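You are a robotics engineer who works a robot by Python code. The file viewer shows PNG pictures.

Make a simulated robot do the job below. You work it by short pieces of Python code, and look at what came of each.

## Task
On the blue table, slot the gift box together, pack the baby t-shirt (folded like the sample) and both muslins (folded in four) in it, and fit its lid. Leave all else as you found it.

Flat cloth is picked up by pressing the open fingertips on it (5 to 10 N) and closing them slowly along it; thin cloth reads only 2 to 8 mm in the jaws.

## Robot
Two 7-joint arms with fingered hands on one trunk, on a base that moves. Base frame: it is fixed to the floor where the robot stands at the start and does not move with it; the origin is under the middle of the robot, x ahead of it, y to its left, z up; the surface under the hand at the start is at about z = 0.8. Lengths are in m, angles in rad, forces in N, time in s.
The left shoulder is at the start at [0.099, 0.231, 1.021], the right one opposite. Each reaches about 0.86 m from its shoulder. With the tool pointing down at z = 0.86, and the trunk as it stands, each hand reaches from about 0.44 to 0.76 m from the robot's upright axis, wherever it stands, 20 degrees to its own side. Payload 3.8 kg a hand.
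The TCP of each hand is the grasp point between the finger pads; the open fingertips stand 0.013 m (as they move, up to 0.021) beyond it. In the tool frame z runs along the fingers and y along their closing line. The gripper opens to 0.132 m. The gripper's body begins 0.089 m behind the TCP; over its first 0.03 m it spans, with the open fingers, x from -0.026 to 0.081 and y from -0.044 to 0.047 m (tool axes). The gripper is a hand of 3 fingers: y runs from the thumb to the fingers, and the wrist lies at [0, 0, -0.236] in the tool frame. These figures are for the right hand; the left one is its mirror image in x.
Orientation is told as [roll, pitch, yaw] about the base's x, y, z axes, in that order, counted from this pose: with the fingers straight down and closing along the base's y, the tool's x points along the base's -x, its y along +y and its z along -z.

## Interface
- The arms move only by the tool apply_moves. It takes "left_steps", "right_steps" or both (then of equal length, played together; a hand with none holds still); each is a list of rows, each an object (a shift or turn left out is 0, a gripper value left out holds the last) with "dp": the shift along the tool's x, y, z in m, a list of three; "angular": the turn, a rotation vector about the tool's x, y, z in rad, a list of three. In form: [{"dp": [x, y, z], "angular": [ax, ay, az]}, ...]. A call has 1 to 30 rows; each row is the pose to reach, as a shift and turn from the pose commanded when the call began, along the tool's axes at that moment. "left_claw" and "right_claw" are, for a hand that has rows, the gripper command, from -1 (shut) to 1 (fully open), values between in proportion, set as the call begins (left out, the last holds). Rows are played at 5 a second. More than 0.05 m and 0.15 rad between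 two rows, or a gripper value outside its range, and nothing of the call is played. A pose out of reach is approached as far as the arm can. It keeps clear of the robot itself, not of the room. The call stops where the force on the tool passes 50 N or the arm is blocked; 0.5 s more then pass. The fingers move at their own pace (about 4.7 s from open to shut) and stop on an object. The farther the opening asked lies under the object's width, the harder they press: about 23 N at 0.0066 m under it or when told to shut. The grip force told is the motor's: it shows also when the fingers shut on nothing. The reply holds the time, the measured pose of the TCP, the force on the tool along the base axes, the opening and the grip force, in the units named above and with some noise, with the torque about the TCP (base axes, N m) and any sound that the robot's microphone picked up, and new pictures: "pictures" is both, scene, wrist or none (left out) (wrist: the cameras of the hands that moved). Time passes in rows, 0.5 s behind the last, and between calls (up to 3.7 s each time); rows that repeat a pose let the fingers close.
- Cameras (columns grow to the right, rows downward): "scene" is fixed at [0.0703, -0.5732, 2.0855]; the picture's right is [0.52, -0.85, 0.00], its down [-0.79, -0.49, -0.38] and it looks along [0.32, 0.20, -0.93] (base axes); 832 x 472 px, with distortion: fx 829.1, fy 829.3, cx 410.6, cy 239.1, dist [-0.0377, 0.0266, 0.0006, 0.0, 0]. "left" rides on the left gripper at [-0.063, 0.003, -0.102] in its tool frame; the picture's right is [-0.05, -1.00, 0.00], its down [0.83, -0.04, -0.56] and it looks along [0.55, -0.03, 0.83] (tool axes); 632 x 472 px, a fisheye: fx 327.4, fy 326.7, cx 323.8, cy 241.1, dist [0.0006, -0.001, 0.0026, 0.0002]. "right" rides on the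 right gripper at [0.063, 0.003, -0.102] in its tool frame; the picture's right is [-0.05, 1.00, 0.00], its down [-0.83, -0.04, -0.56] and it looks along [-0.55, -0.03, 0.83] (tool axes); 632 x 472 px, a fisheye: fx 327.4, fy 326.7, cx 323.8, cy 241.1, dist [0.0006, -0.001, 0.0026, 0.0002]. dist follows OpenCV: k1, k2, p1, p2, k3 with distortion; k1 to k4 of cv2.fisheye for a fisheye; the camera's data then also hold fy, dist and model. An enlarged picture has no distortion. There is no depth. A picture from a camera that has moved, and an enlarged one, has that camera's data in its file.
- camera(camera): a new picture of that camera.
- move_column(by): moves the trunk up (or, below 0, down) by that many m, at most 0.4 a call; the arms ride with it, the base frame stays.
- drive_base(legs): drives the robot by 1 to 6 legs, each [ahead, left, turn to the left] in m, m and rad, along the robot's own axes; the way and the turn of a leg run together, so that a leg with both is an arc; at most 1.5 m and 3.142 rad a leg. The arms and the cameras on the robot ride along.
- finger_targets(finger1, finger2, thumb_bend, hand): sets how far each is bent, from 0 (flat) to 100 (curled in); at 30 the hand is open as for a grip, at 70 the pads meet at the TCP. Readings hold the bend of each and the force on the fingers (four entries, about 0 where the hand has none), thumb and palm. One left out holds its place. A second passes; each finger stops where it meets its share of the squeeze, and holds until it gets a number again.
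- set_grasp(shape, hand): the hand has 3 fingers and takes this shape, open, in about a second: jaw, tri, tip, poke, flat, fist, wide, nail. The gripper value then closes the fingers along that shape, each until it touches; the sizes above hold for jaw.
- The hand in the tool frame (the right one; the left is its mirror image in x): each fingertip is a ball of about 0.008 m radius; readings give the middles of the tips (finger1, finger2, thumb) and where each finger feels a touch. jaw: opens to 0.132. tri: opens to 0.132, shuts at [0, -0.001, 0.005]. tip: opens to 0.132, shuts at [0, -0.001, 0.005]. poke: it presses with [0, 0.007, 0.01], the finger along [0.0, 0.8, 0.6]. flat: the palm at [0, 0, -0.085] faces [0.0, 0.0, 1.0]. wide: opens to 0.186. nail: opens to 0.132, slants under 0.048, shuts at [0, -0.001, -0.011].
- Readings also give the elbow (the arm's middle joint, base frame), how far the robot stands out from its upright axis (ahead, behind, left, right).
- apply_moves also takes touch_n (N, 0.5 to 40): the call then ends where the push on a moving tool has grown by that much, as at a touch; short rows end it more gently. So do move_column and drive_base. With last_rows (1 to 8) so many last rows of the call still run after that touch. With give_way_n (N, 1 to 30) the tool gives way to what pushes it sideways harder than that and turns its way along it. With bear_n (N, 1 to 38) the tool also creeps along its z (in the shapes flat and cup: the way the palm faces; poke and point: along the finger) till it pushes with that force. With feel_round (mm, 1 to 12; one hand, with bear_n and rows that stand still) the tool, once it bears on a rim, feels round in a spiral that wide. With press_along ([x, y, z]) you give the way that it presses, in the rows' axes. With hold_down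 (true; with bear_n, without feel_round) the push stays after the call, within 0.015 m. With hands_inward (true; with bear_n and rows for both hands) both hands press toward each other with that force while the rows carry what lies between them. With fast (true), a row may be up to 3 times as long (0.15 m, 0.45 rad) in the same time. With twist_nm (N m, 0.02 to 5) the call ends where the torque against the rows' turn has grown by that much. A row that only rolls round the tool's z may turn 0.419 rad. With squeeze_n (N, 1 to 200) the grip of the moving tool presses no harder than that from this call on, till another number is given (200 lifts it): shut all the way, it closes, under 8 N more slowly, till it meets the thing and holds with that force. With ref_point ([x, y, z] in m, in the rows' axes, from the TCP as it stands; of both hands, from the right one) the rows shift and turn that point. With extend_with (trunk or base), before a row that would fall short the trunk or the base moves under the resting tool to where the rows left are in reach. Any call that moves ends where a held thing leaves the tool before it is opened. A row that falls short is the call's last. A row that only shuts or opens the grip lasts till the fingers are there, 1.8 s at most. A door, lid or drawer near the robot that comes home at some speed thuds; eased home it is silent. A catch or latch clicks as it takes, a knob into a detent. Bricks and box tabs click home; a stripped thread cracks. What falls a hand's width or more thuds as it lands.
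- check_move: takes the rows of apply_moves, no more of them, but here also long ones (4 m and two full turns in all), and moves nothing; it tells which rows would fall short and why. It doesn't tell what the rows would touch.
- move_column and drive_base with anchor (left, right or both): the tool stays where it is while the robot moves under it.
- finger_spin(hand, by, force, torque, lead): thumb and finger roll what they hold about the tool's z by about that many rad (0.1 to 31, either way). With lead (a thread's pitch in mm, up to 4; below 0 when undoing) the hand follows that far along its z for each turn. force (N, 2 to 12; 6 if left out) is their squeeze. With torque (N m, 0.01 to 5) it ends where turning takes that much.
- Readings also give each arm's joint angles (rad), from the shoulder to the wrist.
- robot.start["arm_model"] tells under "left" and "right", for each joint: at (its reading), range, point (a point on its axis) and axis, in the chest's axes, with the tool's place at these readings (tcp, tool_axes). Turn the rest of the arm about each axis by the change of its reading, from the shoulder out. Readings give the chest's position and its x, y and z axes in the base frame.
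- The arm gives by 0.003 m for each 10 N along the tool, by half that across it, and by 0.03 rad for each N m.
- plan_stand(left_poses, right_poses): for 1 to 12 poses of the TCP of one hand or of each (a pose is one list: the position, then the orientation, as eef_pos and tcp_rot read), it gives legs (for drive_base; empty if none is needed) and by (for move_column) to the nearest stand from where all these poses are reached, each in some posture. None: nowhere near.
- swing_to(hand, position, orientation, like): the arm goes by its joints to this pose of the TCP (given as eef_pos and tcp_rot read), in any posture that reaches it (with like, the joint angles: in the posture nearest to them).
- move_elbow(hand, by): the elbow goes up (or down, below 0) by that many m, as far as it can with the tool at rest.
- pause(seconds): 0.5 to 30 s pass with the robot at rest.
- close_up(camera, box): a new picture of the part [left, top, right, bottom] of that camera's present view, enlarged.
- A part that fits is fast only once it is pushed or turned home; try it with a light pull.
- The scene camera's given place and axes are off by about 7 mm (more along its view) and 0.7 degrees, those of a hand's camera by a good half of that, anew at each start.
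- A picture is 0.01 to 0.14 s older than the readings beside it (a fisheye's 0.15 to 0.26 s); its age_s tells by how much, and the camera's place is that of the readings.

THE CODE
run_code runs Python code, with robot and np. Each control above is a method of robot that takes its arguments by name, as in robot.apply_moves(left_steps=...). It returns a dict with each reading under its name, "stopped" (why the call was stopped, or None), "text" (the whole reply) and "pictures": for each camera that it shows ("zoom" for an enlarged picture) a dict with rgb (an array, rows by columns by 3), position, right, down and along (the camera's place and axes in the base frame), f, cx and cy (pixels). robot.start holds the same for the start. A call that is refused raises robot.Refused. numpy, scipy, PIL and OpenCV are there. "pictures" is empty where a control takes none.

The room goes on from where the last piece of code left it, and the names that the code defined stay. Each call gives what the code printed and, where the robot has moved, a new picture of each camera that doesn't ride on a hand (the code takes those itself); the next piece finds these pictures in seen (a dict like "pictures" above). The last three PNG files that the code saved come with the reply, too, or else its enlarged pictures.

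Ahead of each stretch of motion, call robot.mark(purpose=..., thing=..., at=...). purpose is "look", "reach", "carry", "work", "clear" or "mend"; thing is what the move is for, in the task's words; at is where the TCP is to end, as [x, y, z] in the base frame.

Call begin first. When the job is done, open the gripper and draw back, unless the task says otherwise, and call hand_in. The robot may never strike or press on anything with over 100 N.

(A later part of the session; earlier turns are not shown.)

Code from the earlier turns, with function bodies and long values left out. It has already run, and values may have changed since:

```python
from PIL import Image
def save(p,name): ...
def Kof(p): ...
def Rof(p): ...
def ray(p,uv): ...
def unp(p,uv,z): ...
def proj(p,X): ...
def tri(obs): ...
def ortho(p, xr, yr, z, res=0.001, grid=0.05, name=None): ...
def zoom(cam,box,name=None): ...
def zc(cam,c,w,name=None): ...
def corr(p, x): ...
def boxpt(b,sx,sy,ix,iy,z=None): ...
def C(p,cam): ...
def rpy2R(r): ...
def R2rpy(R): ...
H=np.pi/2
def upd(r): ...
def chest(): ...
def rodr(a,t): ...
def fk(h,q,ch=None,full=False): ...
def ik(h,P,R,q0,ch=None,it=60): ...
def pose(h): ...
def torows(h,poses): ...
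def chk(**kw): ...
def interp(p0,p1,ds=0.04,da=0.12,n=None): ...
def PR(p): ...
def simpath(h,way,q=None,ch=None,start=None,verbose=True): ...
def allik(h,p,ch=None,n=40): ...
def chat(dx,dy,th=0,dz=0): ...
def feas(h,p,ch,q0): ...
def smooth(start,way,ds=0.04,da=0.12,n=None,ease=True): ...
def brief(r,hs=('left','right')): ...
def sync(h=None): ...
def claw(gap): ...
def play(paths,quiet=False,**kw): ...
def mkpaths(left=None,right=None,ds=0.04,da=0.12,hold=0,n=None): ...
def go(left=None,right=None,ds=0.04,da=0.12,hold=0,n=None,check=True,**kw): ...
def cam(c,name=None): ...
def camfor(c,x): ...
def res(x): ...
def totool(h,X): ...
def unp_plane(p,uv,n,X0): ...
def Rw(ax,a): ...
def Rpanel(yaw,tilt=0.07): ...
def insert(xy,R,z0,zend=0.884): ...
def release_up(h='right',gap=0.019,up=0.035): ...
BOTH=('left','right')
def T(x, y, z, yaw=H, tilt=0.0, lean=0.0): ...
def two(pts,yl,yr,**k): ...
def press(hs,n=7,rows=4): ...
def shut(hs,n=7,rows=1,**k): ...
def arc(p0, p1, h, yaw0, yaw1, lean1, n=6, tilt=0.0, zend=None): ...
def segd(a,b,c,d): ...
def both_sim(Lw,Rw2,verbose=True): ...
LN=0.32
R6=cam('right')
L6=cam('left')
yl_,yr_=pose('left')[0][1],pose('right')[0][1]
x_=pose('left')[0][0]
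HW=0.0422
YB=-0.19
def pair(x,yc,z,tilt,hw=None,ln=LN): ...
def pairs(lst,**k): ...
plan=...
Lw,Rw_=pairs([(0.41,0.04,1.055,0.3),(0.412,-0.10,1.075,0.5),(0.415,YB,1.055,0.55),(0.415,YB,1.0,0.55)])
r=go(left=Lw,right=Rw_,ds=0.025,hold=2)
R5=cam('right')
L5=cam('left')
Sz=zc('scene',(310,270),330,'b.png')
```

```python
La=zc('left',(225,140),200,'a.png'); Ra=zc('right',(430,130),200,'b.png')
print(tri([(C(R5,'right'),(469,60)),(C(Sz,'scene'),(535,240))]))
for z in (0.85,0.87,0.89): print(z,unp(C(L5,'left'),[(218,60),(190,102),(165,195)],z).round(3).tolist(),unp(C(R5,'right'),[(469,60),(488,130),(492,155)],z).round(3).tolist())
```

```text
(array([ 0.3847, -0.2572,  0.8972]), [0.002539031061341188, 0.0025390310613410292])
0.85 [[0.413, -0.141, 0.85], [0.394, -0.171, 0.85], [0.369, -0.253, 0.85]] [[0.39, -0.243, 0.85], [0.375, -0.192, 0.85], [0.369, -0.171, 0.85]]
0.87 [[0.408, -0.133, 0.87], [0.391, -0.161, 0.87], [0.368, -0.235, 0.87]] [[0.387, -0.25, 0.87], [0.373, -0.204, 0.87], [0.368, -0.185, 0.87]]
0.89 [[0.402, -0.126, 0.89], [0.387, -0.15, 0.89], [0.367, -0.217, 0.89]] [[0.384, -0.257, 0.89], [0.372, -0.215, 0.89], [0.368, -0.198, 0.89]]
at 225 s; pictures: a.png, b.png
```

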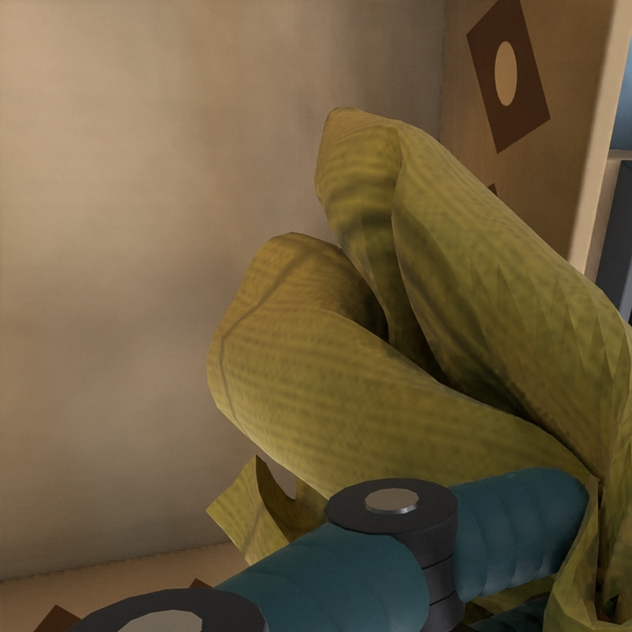

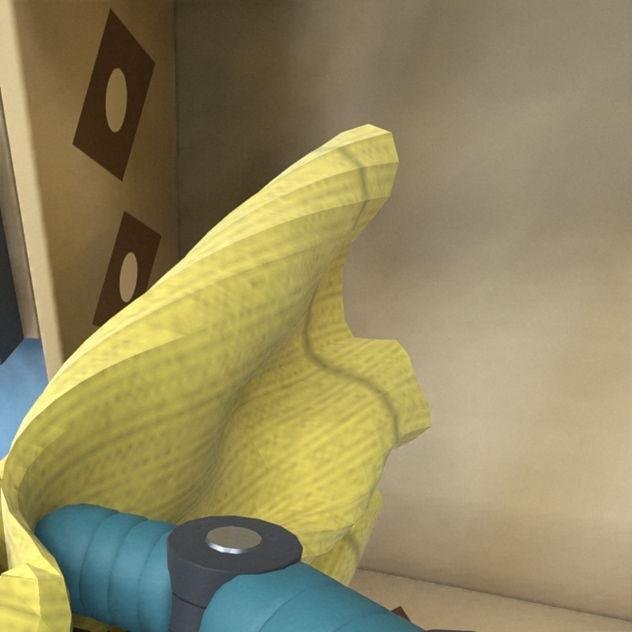

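```python
sync()
plan=[(0.43,YB,1.04,0.6),(0.48,YB,1.055,0.7),(0.515,YB,1.03,0.75),(0.505,YB,0.985,0.8),(0.46,YB,0.98,0.8),(0.42,YB,0.97,0.8),(0.39,YB,0.945,0.75),(0.368,YB,0.918,0.65)]
Lw,Rw_=pairs(plan); both_sim(Lw,Rw_)
robot.mark(purpose='carry',thing='baby t-shirt',at=[0.31,-0.232,0.865])
r=go(left=Lw,right=Rw_,ds=0.02,hold=1)
R5=cam('right'); L5=cam('left')
Image.fromarray(np.hstack([L5['rgb'],R5['rgb']])).save('a.png')
Sz=zc('scene',(330,240),250,'b.png')
```

```text
L [ 0.43  -0.148  1.04 ] [1.27 1.38 1.69] 0.000 R [ 0.43  -0.232  1.04 ] [2.02 1.28 0.8 ] 0.000 gap 0.136
L [ 0.48  -0.148  1.055] [1.12 1.34 1.61] 0.000 R [ 0.48  -0.232  1.055] [1.93 1.2  0.81] 0.000 gap 0.133
L [ 0.515 -0.148  1.03 ] [1.08 1.25 1.61] 0.000 R [ 0.515 -0.232  1.03 ] [1.9  1.06 0.83] 0.000 gap 0.130
L [ 0.505 -0.148  0.985] [1.24 1.2  1.81] 0.000 R [ 0.505 -0.232  0.985] [2.06 0.9  0.94] 0.000 gap 0.128
L [ 0.46  -0.148  0.98 ] [1.4  1.27 1.94] 0.000 R [ 0.46  -0.232  0.98 ] [2.21 0.91 0.98] 0.000 gap 0.128
L [ 0.42  -0.148  0.97 ] [1.53 1.34 2.06] 0.000 R [ 0.42  -0.232  0.97 ] [2.35 0.9  1.01] 0.000 gap 0.128
L [ 0.39  -0.148  0.945] [1.61 1.34 2.14] 0.000 R [ 0.39  -0.232  0.945] [2.43 0.88 0.98] 0.000 gap 0.130
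L [ 0.368 -0.148  0.918] [1.65 1.3  2.15] 0.000 R [ 0.368 -0.232  0.918] [2.45 0.9  0.9 ] 0.000 gap 0.134
every row is in reach
t 229.6 stopped None
 left [0.3687, -0.1478, 0.918] [-0.653, 0.32, 1.569] F[0.4, -2.9, -0.5] T[0.06, 0.02, -0.03] gap 0.0050 grip 22.4 q[ 2.63  0.28 -1.51  1.65 -1.86  1.32  2.15]
 right [0.3685, -0.2323, 0.9184] [-0.651, -0.323, 1.567] F[0.1, 2.6, 0.3] T[-0.04, 0.05, 0.03] gap 0.0046 grip 22.9 q[ 2.28  2.24 -1.52  2.45 -1.51  0.91  0.9 ]
 left joints allow a turn about the tool's z of: [5.061, -1.396]
 right joints allow a turn about the tool's z of: [2.094, -3.84]
at 230 s; pictures: scene, a.png, b.png
```

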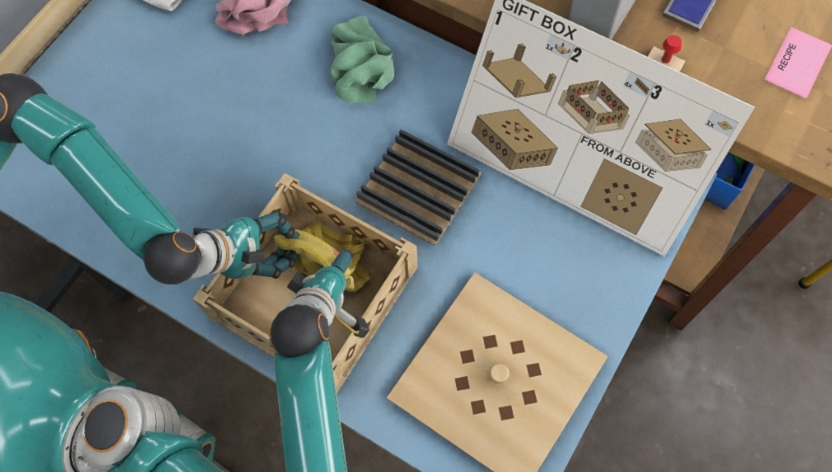

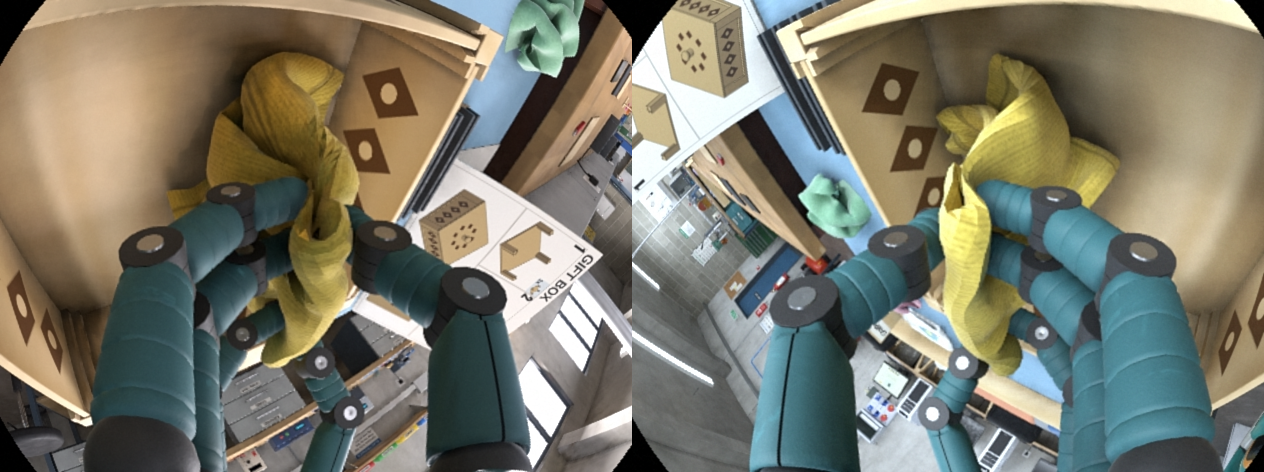

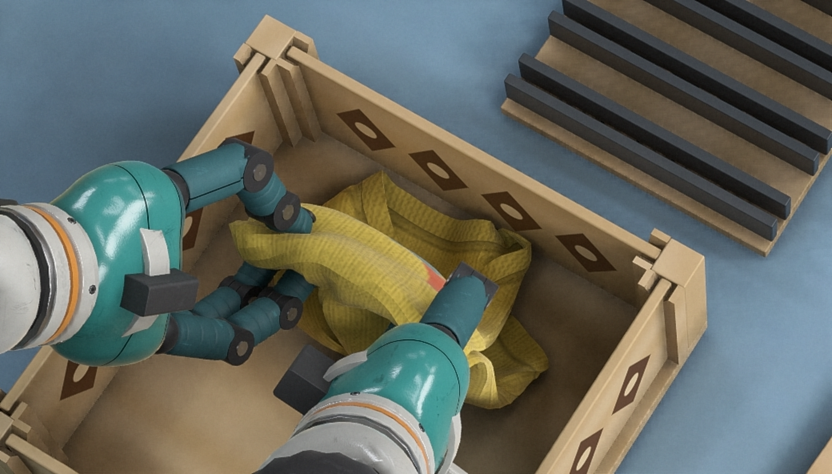

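```python
La=zc('left',(255,140),220,'a.png'); Ra=zc('right',(410,130),220,'b.png')
for z in (0.815,0.83,0.85): print(z,unp(C(L5,'left'),[(170,190),(215,120),(280,55)],z).round(3).tolist(),unp(C(R5,'right'),[(487,160),(365,55),(308,115)],z).round(3).tolist())
```

```text
0.815 [[0.335, -0.204, 0.815], [0.365, -0.16, 0.815], [0.401, -0.121, 0.815]] [[0.335, -0.2, 0.815], [0.406, -0.259, 0.815], [0.464, -0.212, 0.815]]
0.83 [[0.332, -0.191, 0.83], [0.359, -0.151, 0.83], [0.391, -0.116, 0.83]] [[0.332, -0.211, 0.83], [0.396, -0.264, 0.83], [0.449, -0.222, 0.83]]
0.85 [[0.328, -0.173, 0.85], [0.351, -0.139, 0.85], [0.379, -0.109, 0.85]] [[0.328, -0.225, 0.85], [0.384, -0.271, 0.85], [0.43, -0.235, 0.85]]
at 230 s; pictures: a.png, b.png
```

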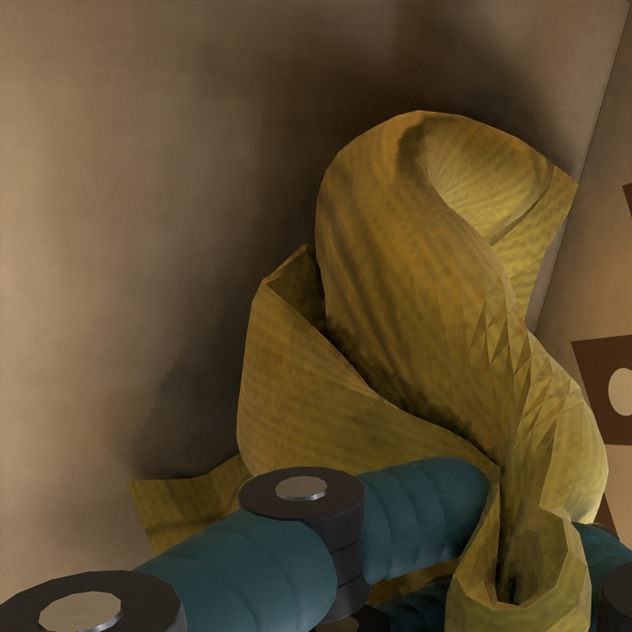

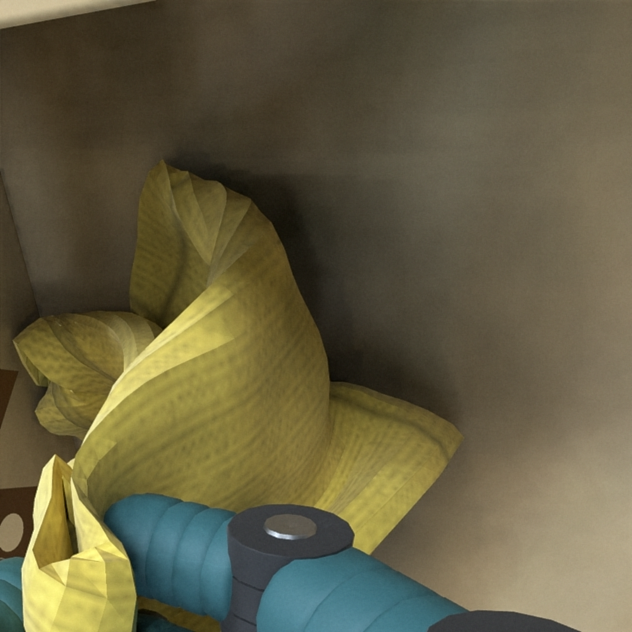

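```python
sync()
plan=[(0.345,YB,0.916,0.55),(0.322,YB,0.896,0.38),(0.306,YB,0.868,0.18),(0.303,YB,0.855,0.12)]
Lw,Rw_=pairs(plan,hw=0.0415); both_sim(Lw,Rw_)
r=go(left=Lw,right=Rw_,ds=0.012,da=0.08,hold=1,touch_n=5)
R5=cam('right'); L5=cam('left')
Image.fromarray(np.hstack([L5['rgb'],R5['rgb']])).save('a.png')
Sz=zc('scene',(310,270),250,'b.png')
```

```text
L [ 0.345 -0.148  0.916] [1.66 1.3  2.11] 0.000 R [ 0.345 -0.232  0.916] [2.44 1.01 0.82] 0.000 gap 0.137
L [ 0.322 -0.148  0.896] [1.66 1.24 2.04] 0.000 R [ 0.322 -0.232  0.896] [2.39 1.12 0.73] 0.000 gap 0.141
L [ 0.306 -0.148  0.868] [1.61 1.15 1.9 ] 0.000 R [ 0.306 -0.232  0.868] [2.32 1.21 0.65] 0.000 gap 0.145
L [ 0.303 -0.148  0.855] [1.59 1.13 1.85] 0.000 R [ 0.303 -0.231  0.855] [2.29 1.22 0.63] 0.000 gap 0.145
every row is in reach
t 234.6 stopped None
 left [0.3024, -0.1486, 0.8544] [-0.122, 0.318, 1.569] F[-0.1, -1.3, 0.3] T[0.04, -0.02, -0.02] gap 0.0050 grip 23.3 q[ 2.41  0.3  -1.38  1.59 -1.52  1.22  1.85]
 right [0.3023, -0.2317, 0.8548] [-0.115, -0.316, 1.568] F[-0.4, 1.1, 0.5] T[0.0, -0.09, -0.01] gap 0.0046 grip 22.6 q[ 2.18  2.11 -1.53  2.29 -1.12  1.22  0.63]
 left joints allow a turn about the tool's z of: [4.712, -1.396]
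 right joints allow a turn about the tool's z of: [2.269, -3.665]
at 235 s; pictures: scene, a.png, b.png
```

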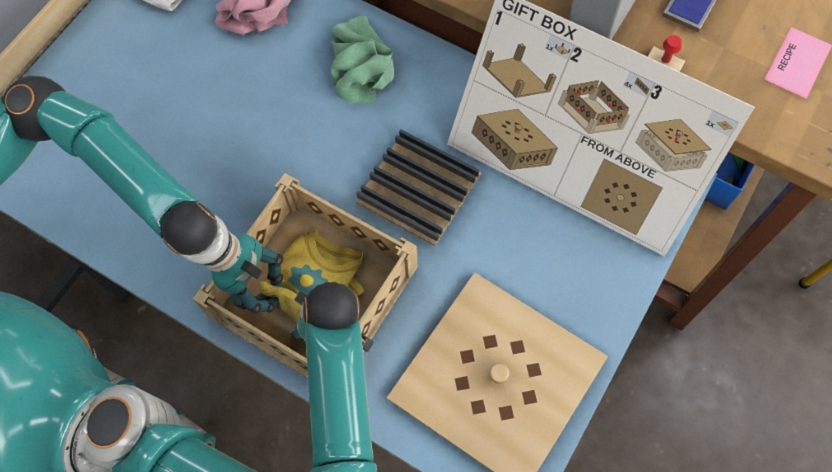

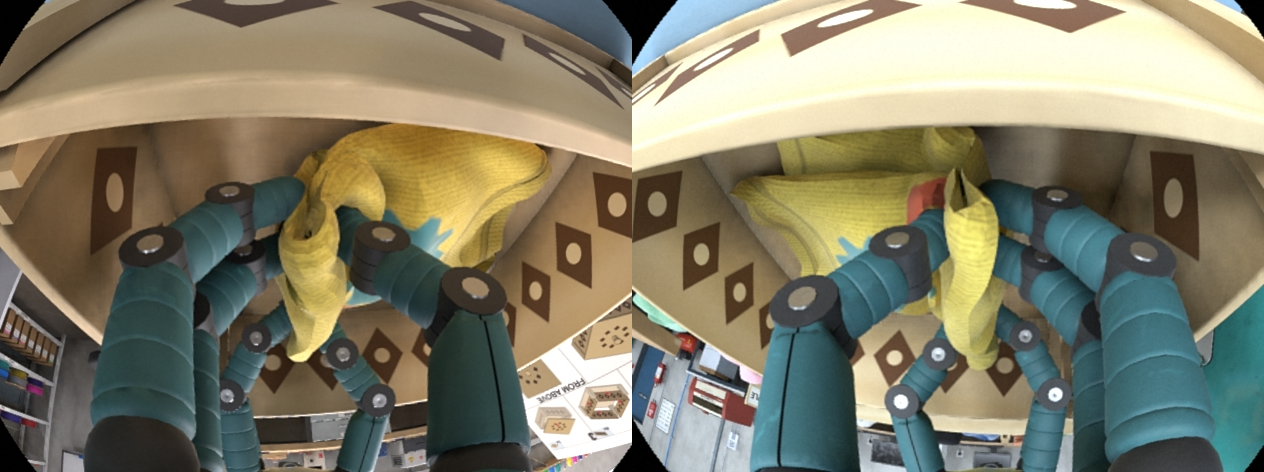

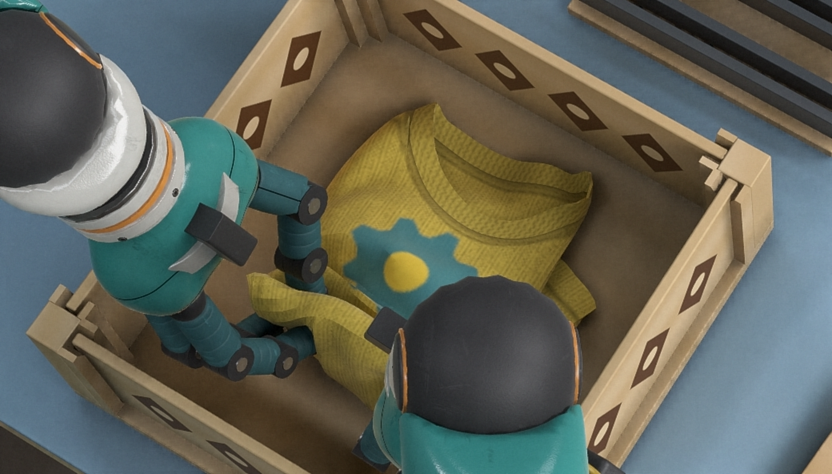

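```python
sync()
robot.mark(purpose='clear',thing='baby t-shirt',at=[0.33,-0.27,0.99])
Lw,Rw_=pairs([(0.302,YB,0.857,-0.1)],hw=0.0415)
r=go(left=Lw,right=Rw_,n=3,left_claw=claw(0.024),right_claw=claw(0.024),quiet=True)
Lw,Rw_=pairs([(0.287,YB,0.86,-0.3),(0.273,YB,0.864,-0.45),(0.272,YB,0.90,-0.4)],hw=0.0415)
Lw+=[T(0.31,-0.08,0.98,H,-0.1,-0.15),T(0.36,0.03,1.0,H,0,0)]; Rw_+=[T(0.30,-0.26,0.98,H,-0.1,0.15),T(0.34,-0.31,1.0,H,0,0)]
both_sim(Lw,Rw_)
r=go(left=Lw[:3],right=Rw_[:3],ds=0.012,da=0.08)
r=go(left=Lw[3:],right=Rw_[3:],ds=0.04,hold=1)
Sz=zc('scene',(310,280),260,'b.png'); Ra=zc('right',(320,210),300,'a.png'); La=zc('left',(320,300),260,'c.png')
```

```text
L [ 0.287 -0.148  0.86 ] [1.31 1.35 1.47] 0.000 R [ 0.287 -0.232  0.86 ] [2.02 1.56 0.55] 0.000 gap 0.143
L [ 0.273 -0.148  0.864] [1.22 1.41 1.38] 0.000 R [ 0.273 -0.232  0.864] [1.96 1.67 0.54] 0.000 gap 0.140
L [ 0.272 -0.148  0.9  ] [1.24 1.43 1.44] 0.000 R [ 0.272 -0.231  0.9  ] [1.97 1.73 0.59] 0.000 gap 0.141
L [ 0.31 -0.08  0.98] [1.34 1.61 1.55] 0.000 R [ 0.3  -0.26  0.98] [1.96 1.87 0.72] 0.000 gap 0.210
L [0.36 0.03 1.  ] [1.46 1.72 1.43] 0.000 R [ 0.34 -0.31  1.  ] [1.83 1.96 0.61] 0.000 gap 0.341
every row is in reach
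t 238.8 stopped None
 left [0.2721, -0.148, 0.9003] [0.398, 0.326, 1.569] F[0.1, -0.4, -0.8] T[0.01, 0.07, -0.03] gap 0.0175 grip 0.6 q[ 2.29  0.25 -1.18  1.25 -1.08  1.45  1.45]
 right [0.2725, -0.2325, 0.9006] [0.396, -0.319, 1.576] F[-0.5, -0.2, 0.4] T[0.02, -0.1, -0.04] gap 0.0244 grip 0.0 q[ 2.24  1.84 -1.54  1.97 -0.81  1.73  0.58]
 left joints allow a turn about the tool's z of: [4.538, -2.269]
 right joints allow a turn about the tool's z of: [2.443, -3.491]
t 240.5 stopped stopped in row 4 (left hand): the held thing left the tool; the commanded pose is now the measured one
 left [0.3121, -0.0748, 0.9804] [0.113, 0.15, 1.567] F[-0.2, -0.2, 0.0] T[0.04, -0.02, 0.0] gap 0.0257 grip 0.1 q[ 2.51  0.41 -1.19  1.34 -1.12  1.64  1.55]
 right [0.2925, -0.252, 0.9687] [0.157, -0.185, 1.574] F[-0.6, 0.0, 0.5] T[-0.02, -0.11, -0.02] gap 0.0244 grip 0.1 q[ 2.37  1.88 -1.37  1.97 -0.91  1.84  0.71]
 left joints allow a turn about the tool's z of: [4.538, -1.745]
 right joints allow a turn about the tool's z of: [2.269, -3.665]
 stopped in row 4 (left hand): the held thing left the tool; the commanded pose is now the measured one
at 240 s; pictures: scene, b.png, a.png, c.png
```

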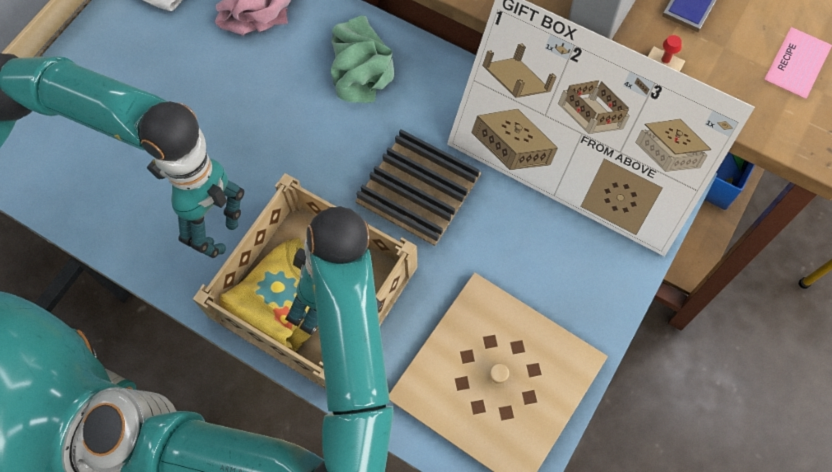

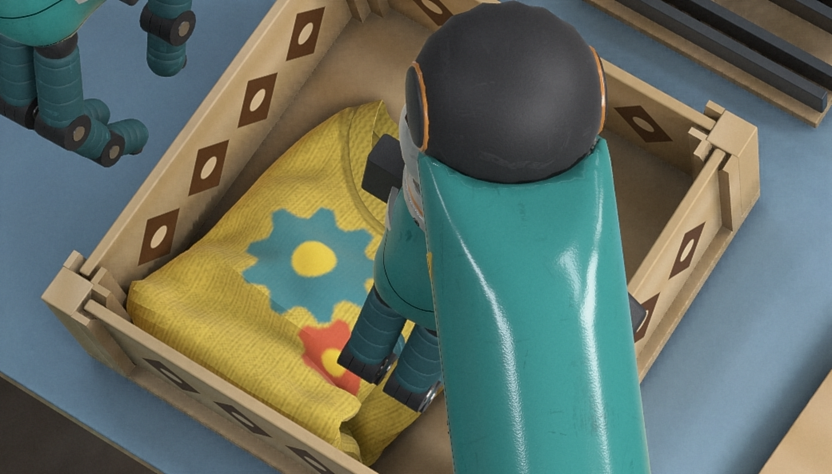

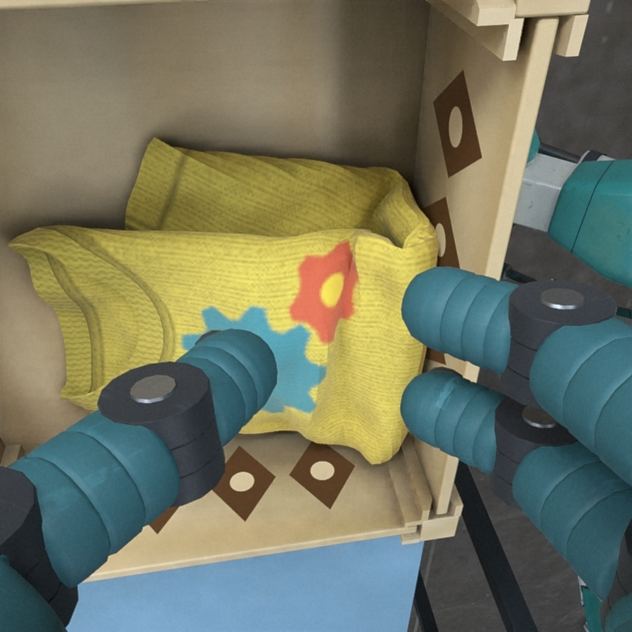

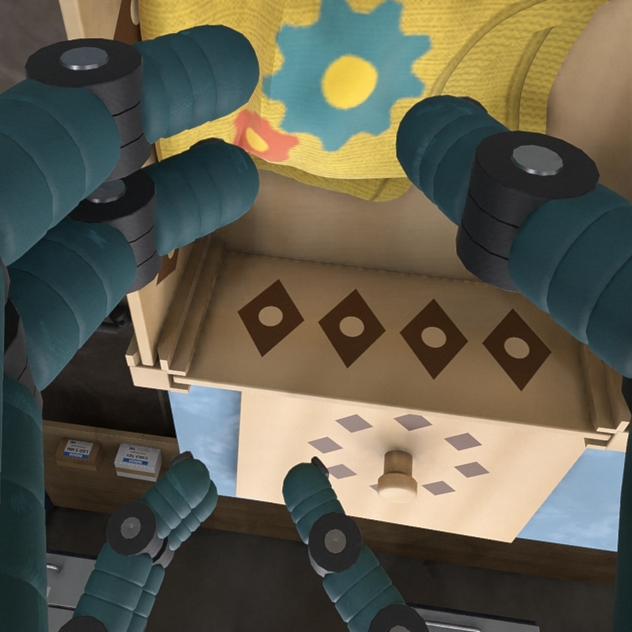

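```python
a=ortho(C(Ra,'right'),(0.2,0.48),(-0.33,-0.05),0.83,res=0.0005,grid=0.05)
b=ortho(C(Sz,'scene'),(0.2,0.48),(-0.33,-0.05),0.83,res=0.0005,grid=0.05)
L5=cam('left'); c=ortho(C(L5,'left'),(0.2,0.48),(-0.33,-0.05),0.83,res=0.0005,grid=0.05)
Image.fromarray(np.hstack([a,b,c])).save('a.png')
qR=C(Ra,'right'); qS=C(Sz,'scene'); qL=C(La,'left')
print('left fold corner',tri([(qR,(380,464)),(qS,(131,286))]))
print('left neck',tri([(qR,(61,397)),(qS,(381,100))]))
print('blue gear centre',tri([(qL,(350,81)),(qS,(313,259))]))
print('red centre',tri([(qR,(331,290)),(qS,(333,365)),(qL,(257,140))]))
print('right fold corner',tri([(qR,(405,245)),(qS,(342,428))]))
print('hem right',tri([(qR,(156,138)),(qL,(398,199))]))
```

```text
left fold corner (array([ 0.2517, -0.0828,  0.8655]), [0.00029007232178800905, 0.0002900723217880272])
left neck (array([ 0.4092, -0.1184,  0.8209]), [0.0004748323407631841, 0.0004748323407630259])
blue gear centre (array([ 0.3089, -0.1492,  0.8571]), [0.0017983448599780813, 0.0017983448599780828])
red centre (array([ 0.2715, -0.187 ,  0.8518]), [0.0022543484947437995, 0.0002696668633141841, 0.002081607212151188])
right fold corner (array([ 0.246 , -0.2113,  0.8614]), [0.0005140096160586551, 0.0005140096160586717])
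hem right (array([ 0.3345, -0.2434,  0.8203]), [0.0004268714391389166, 0.00042687143913886996])
at 240 s; pictures: a.png
```

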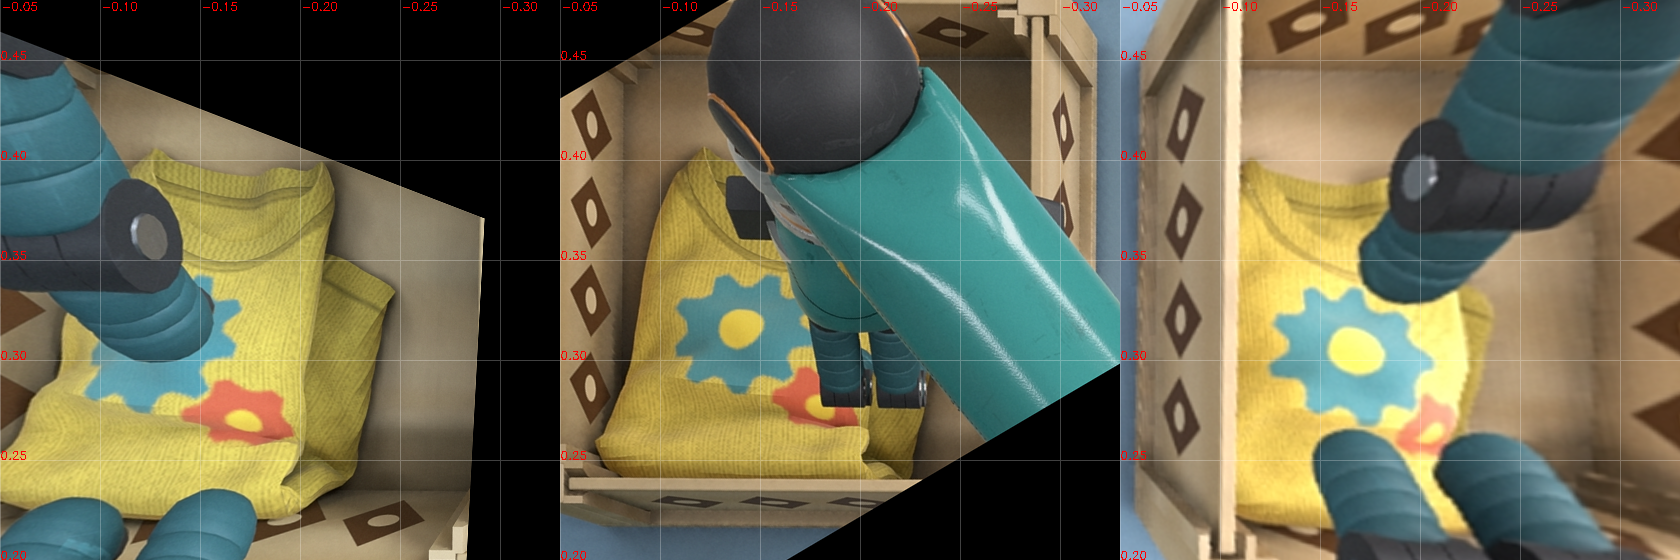

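```python
sync()
robot.mark(purpose='mend',thing='baby t-shirt',at=[0.305,-0.235,0.828])
yp=H+0.15
r=go(right=[T(0.305,-0.266,0.91,yp),T(0.305,-0.267,0.845,yp)],left=[T(0.35,0.0,1.0,H,0.05,-0.05),T(0.38,0.05,1.0,H,0.1,0)],ds=0.03,right_claw=claw(0.034))
sync()
r=go(right=[T(0.305,-0.267,0.829,yp),T(0.305,-0.258,0.828,yp),T(0.305,-0.233,0.828,yp)],ds=0.008,touch_n=4)
sync()
r=go(right=[T(0.305,-0.243,0.85,yp),T(0.295,-0.235,0.895,H+0.5),T(0.27,-0.165,0.90,np.pi)],ds=0.025,da=0.14,hold=1,right_claw=claw(0.05))
Ra=cam('right','a.png'); Sz=zc('scene',(310,280),260,'b.png'); La=zc('left',(290,330),220,'c.png')
```

```text
t 242.0 stopped None
 left [0.3801, 0.0499, 0.9999] [-0.096, 0.004, 1.571] F[-0.2, -0.2, -0.4] T[0.03, -0.04, 0.0] gap 0.0257 grip 0.1 q[ 2.52  0.69 -1.24  1.53 -1.23  1.77  1.45]
 right [0.3055, -0.2668, 0.8448] [0.0, 0.002, 1.721] F[-0.5, 0.0, 0.7] T[-0.01, -0.1, -0.01] gap 0.0340 grip 0.0 q[ 2.13  1.94 -1.46  2.25 -1.31  1.5   0.63]
 left joints allow a turn about the tool's z of: [4.363, -1.571]
 right joints allow a turn about the tool's z of: [2.269, -3.491]
t 244.5 stopped None
 right [0.3045, -0.2332, 0.8282] [0.0, 0.002, 1.719] F[-0.3, -0.3, 0.5] T[0.03, -0.06, 0.0] gap 0.0340 grip 0.2 q[ 2.1   1.86 -1.44  2.31 -1.34  1.45  0.76]
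 right joints allow a turn about the tool's z of: [2.094, -3.665]
t 247.6 stopped None
 right [0.2702, -0.1652, 0.9001] [-0.002, 0.004, -3.136] F[-0.5, -0.2, 0.7] T[0.03, -0.09, 0.0] gap 0.0495 grip 0.0 q[ 2.32  1.73 -1.33  2.39 -1.12  1.61 -0.38]
 right joints allow a turn about the tool's z of: [3.316, -2.618]
at 248 s; pictures: scene, a.png, b.png, c.png
```

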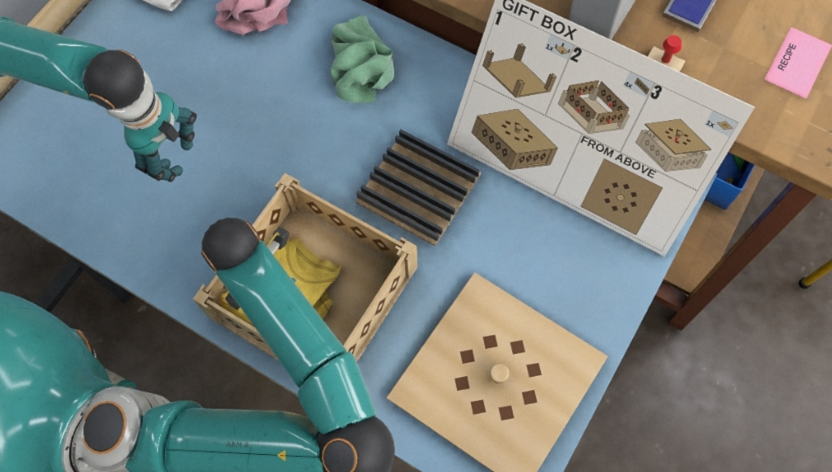

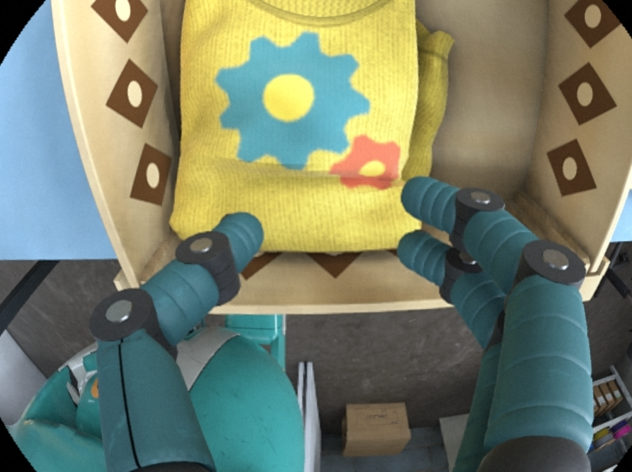

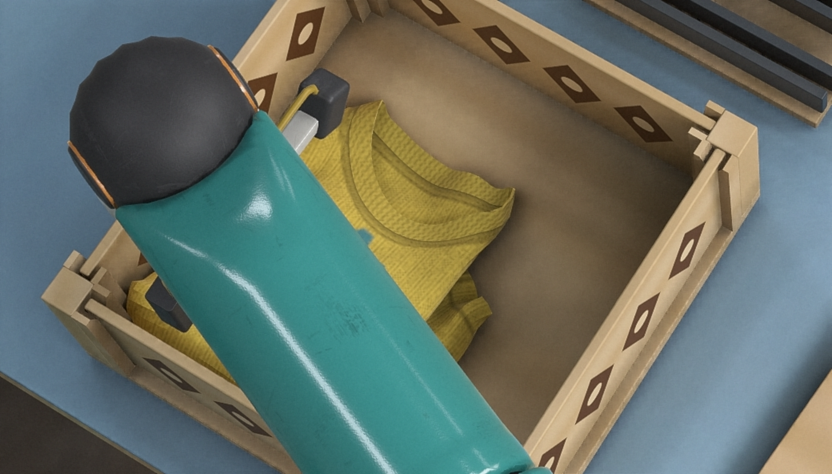

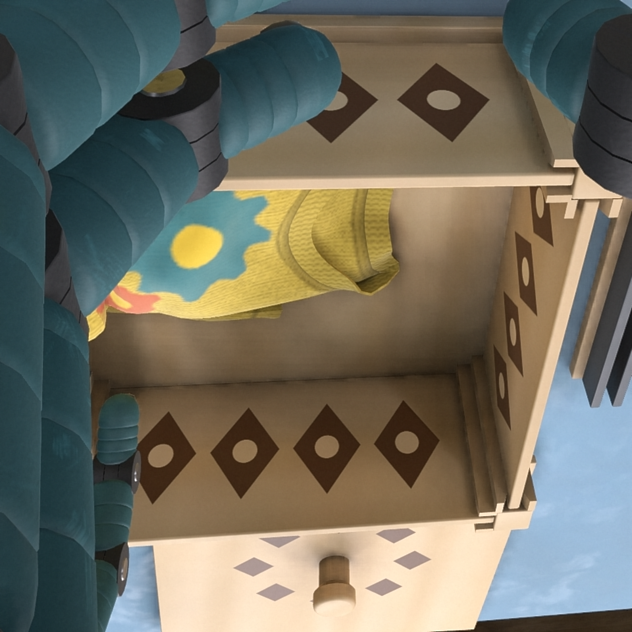

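```python
sync()
robot.mark(purpose='work',thing='baby t-shirt',at=[0.267,-0.161,0.84])
r=go(right=[T(0.267,-0.161,0.872,np.pi)],n=3,quiet=True); sync()
r=go(right=[T(0.267,-0.161,0.836,np.pi)],ds=0.009,touch_n=4); sync()
robot.mark(purpose='clear',thing='baby t-shirt',at=[0.40,-0.15,0.98])
r=go(right=[T(0.268,-0.161,0.91,np.pi),T(0.33,-0.16,0.975,np.pi-0.3),T(0.45,-0.15,0.99,np.pi-0.9,0.15)],ds=0.035,hold=1,right_claw=claw(0.03))
Sg=zc('scene',(362,60),150,'a.png'); Sz=zc('scene',(300,290),220,'b.png'); R5=cam('right','c.png')
```

```text
t 251.0 stopped stopped in row 6 (right hand): the force on the tool changed by as much as was asked; the commanded pose now lies on the row's line, as far along as the tool got
 right [0.2671, -0.1605, 0.8381] [-0.002, -0.005, -3.14] F[-0.3, -0.8, 3.6] T[0.03, -0.08, 0.02] gap 0.0498 grip 0.2 q[ 2.16  1.71 -1.39  2.47 -1.29  1.47 -0.33]
 right joints allow a turn about the tool's z of: [3.316, -2.618]
 stopped in row 6 (right hand): the force on the tool changed by as much as was asked; the commanded pose now lies on the row's line, as far along as the tool got
t 253.9 stopped None
 right [0.4508, -0.1502, 0.9886] [-0.115, 0.094, 2.236] F[-0.6, -0.2, 0.4] T[0.03, -0.1, 0.0] gap 0.0304 grip 0.0 q[ 2.42  1.38 -1.35  1.72 -1.29  1.74  0.24]
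 right joints allow a turn about the tool's z of: [2.793, -3.142]
at 254 s; pictures: scene, a.png, b.png, c.png
```

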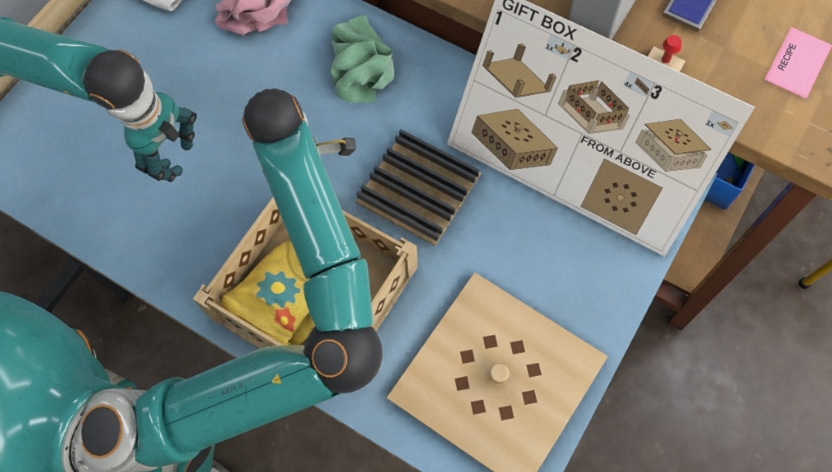

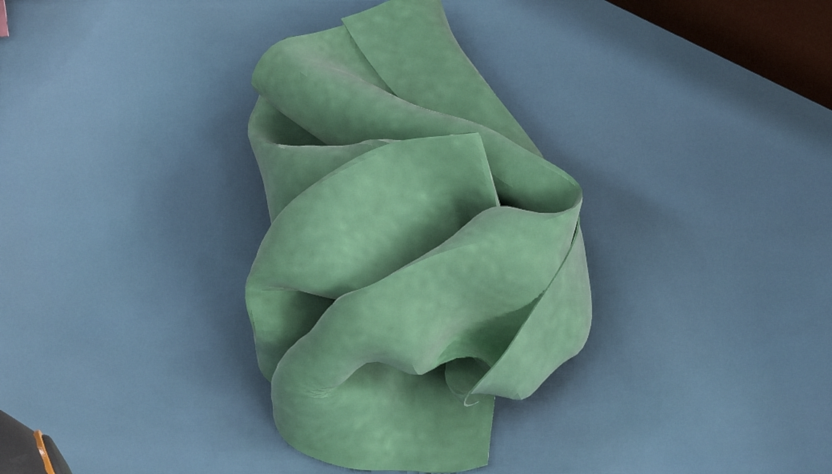

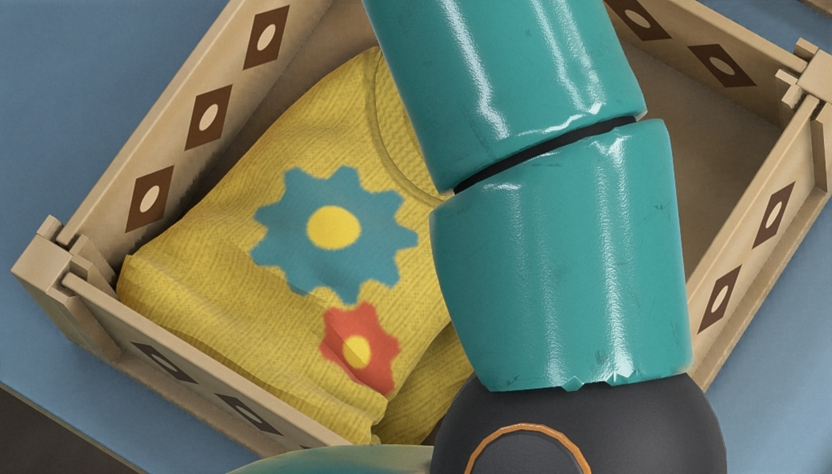

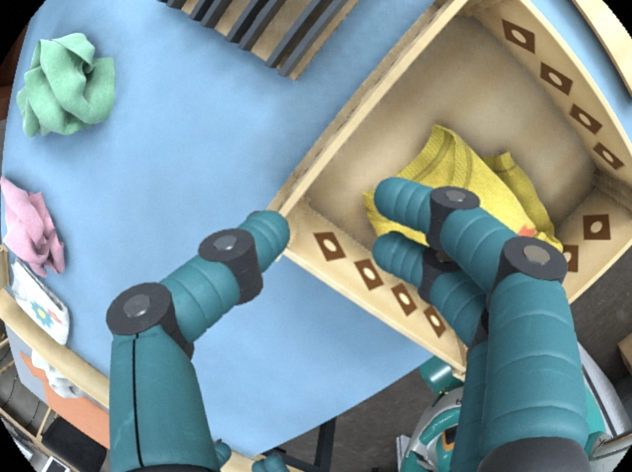

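```python
Sg=zc('scene',(362,58),170,'a.png'); Rg=zc('right',(68,85),100,'b.png'); L5=cam('left'); 
print(proj(C(L5,'left'),[[0.76,-0.01,0.83],[0.75,0.23,0.83]]))
c=proj(C(L5,'left'),[[0.76,-0.01,0.83]])[0]; Lg=zc('left',c,90,'c.png')
```

```text
[[590.372  201.8358]
 [632.4464  27.4684]]
at 254 s; pictures: a.png, b.png, c.png
```

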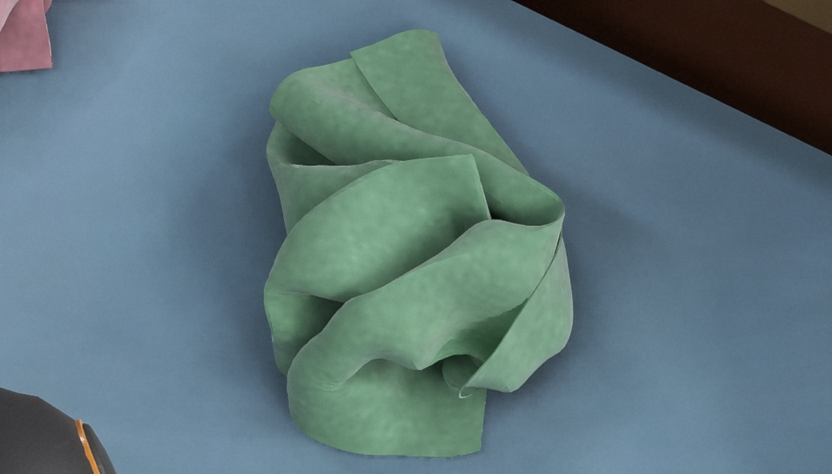

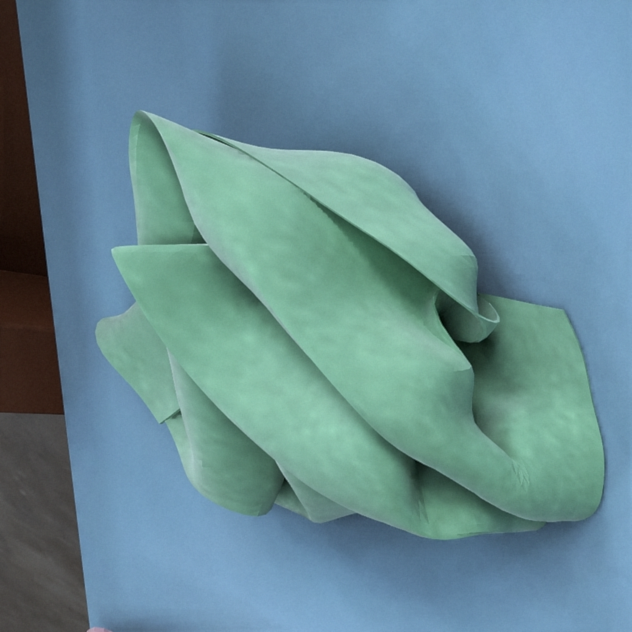

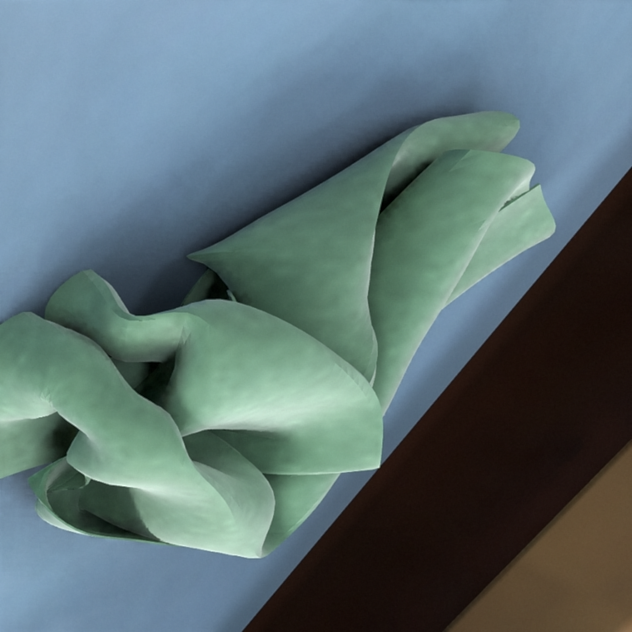

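```python
qS=C(Sg,'scene'); qR=C(Rg,'right'); qL=C(Lg,'left')
print('A',tri([(qS,(472,154)),(qR,(111,249)),(qL,(380,467))]))
print('B',tri([(qS,(350,52)),(qR,(161,423)),(qL,(539,184))]))
print('C',tri([(qS,(480,450)),(qR,(563,310))]))
print('top fold',tri([(qS,(564,205)),(qR,(141,111)),(qL,(262,557))]))
print('A edge1 end',tri([(qS,(491,218)),(qR,(205,244))]))
print('D?',tri([(qS,(461,395)),(qR,(497,318))]))
for z in (0.805,0.82,0.84): print(z,unp(qL,[(187,257)],z),proj(qS,unp(qL,[(187,257)],z)))
print('C edges',unp(qS,[(480,450),(487,390),(400,457),(320,447)],0.806))
ortho(qS,(0.64,0.88),(-0.12,0.10),0.815,res=0.0004,grid=0.05,name='a.png')
```

```text
A (array([ 0.7825, -0.0406,  0.8641]), [0.0033869319642632024, 0.004211993681496766, 0.0017497889430404708])
B (array([0.8219, 0.0405, 0.8255]), [0.004317689648680649, 0.004966349599434869, 0.0017893132843292564])
C (array([ 0.6944, -0.0939,  0.8252]), [0.002155777225806917, 0.002155777225806924])
top fold (array([ 0.78  , -0.0811,  0.8582]), [0.004876828081363514, 0.003380334708550243, 0.004516682542074788])
A edge1 end (array([ 0.7616, -0.0597,  0.8629]), [0.0018794721516705165, 0.0018794721516705198])
D? (array([ 0.7069, -0.0799,  0.8335]), [0.003266205714177009, 0.003266205714176974])
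0.805 [[0.7371 0.0075 0.805 ]] [[319.5679 282.1418]]
0.82 [[0.7183 0.0129 0.82  ]] [[276.6265 290.1119]]
0.84 [[0.6932 0.0199 0.84  ]] [[217.6929 301.0502]]
C edges [[ 0.7043 -0.0843  0.806 ]
 [ 0.7277 -0.0728  0.806 ]
 [ 0.6869 -0.0601  0.806 ]
 [ 0.6756 -0.032   0.806 ]]
at 254 s; pictures: a.png
```

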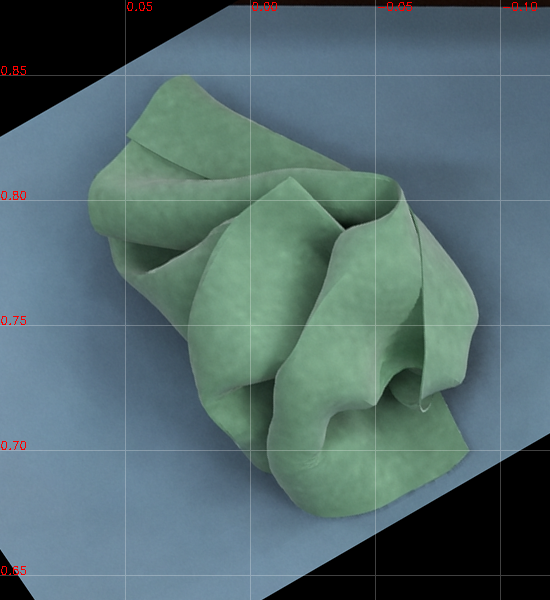

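```python
for h,p_ in (('right',[0.69,-0.08,0.815,0,0,H]),('left',[0.76,0.17,0.815,0,0,H]),('right',[0.63,-0.08,0.815,0,0,H]),('right',[0.66,-0.08,0.815,0,0,H])):
    print(h,p_,robot.plan_stand(**{h+'_poses':[p_]})['text'].replace('\n',' '))
    print('   ',robot.check_move(**{h+'_steps':torows(h,[PR(p_)])})['text'].split('\n')[0][:330])
Rb=zc('right',(290,225),70,'a.png'); Rr=zc('right',(285,65),70,'b.png'); Sr=zc('scene',(375,195),139,'c.png')
```

```text
right [0.69, -0.08, 0.815, 0, 0, 1.5707963267948966] legs: [[0.225, 0.0, 0.0]] by: 0.1
    right hand would fall short: row 1 (row 1: the arm is stretched; short by 0.066 m and 0.157 rad; no clear posture reaches the last pose from here; it does with the base 0.1 m ahead and 0.0 to the left and the trunk moved by -0.15; it does with the tool turned by [0.0, -0.524, 0.0] rad about the base axes; with extend_with the ro
left [0.76, 0.17, 0.815, 0, 0, 1.5707963267948966] legs: [[0.225, 0.0, 0.0], [0.0, 0.0, -0.524]] by: 0.1
    left hand would fall short: row 1 (row 1: the arm is stretched; short by 0.182 m and 0.052 rad; no clear posture reaches the last pose from here; it does with the base 0.2 m ahead and 0.0 to the left; with extend_with the robot looks for a place from which the rows are in reach)
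right [0.63, -0.08, 0.815, 0, 0, 1.5707963267948966] legs: [[0.075, 0.0, 0.0], [0.0, 0.0, 0.262]] by: 0.0
    every row is in reach
right [0.66, -0.08, 0.815, 0, 0, 1.5707963267948966] legs: [[0.225, 0.0, 0.0]] by: 0.1
    right hand would fall short: row 1 (row 1: the arm is stretched; short by 0.032 m and 0.07 rad; no clear posture reaches the last pose from here; it does with the base 0.1 m ahead and 0.0 to the left; it does with the tool turned by [0.0, -0.524, 0.0] rad about the base axes; with extend_with the robot looks for a place from whi
at 254 s; pictures: scene, a.png, b.png, c.png
```

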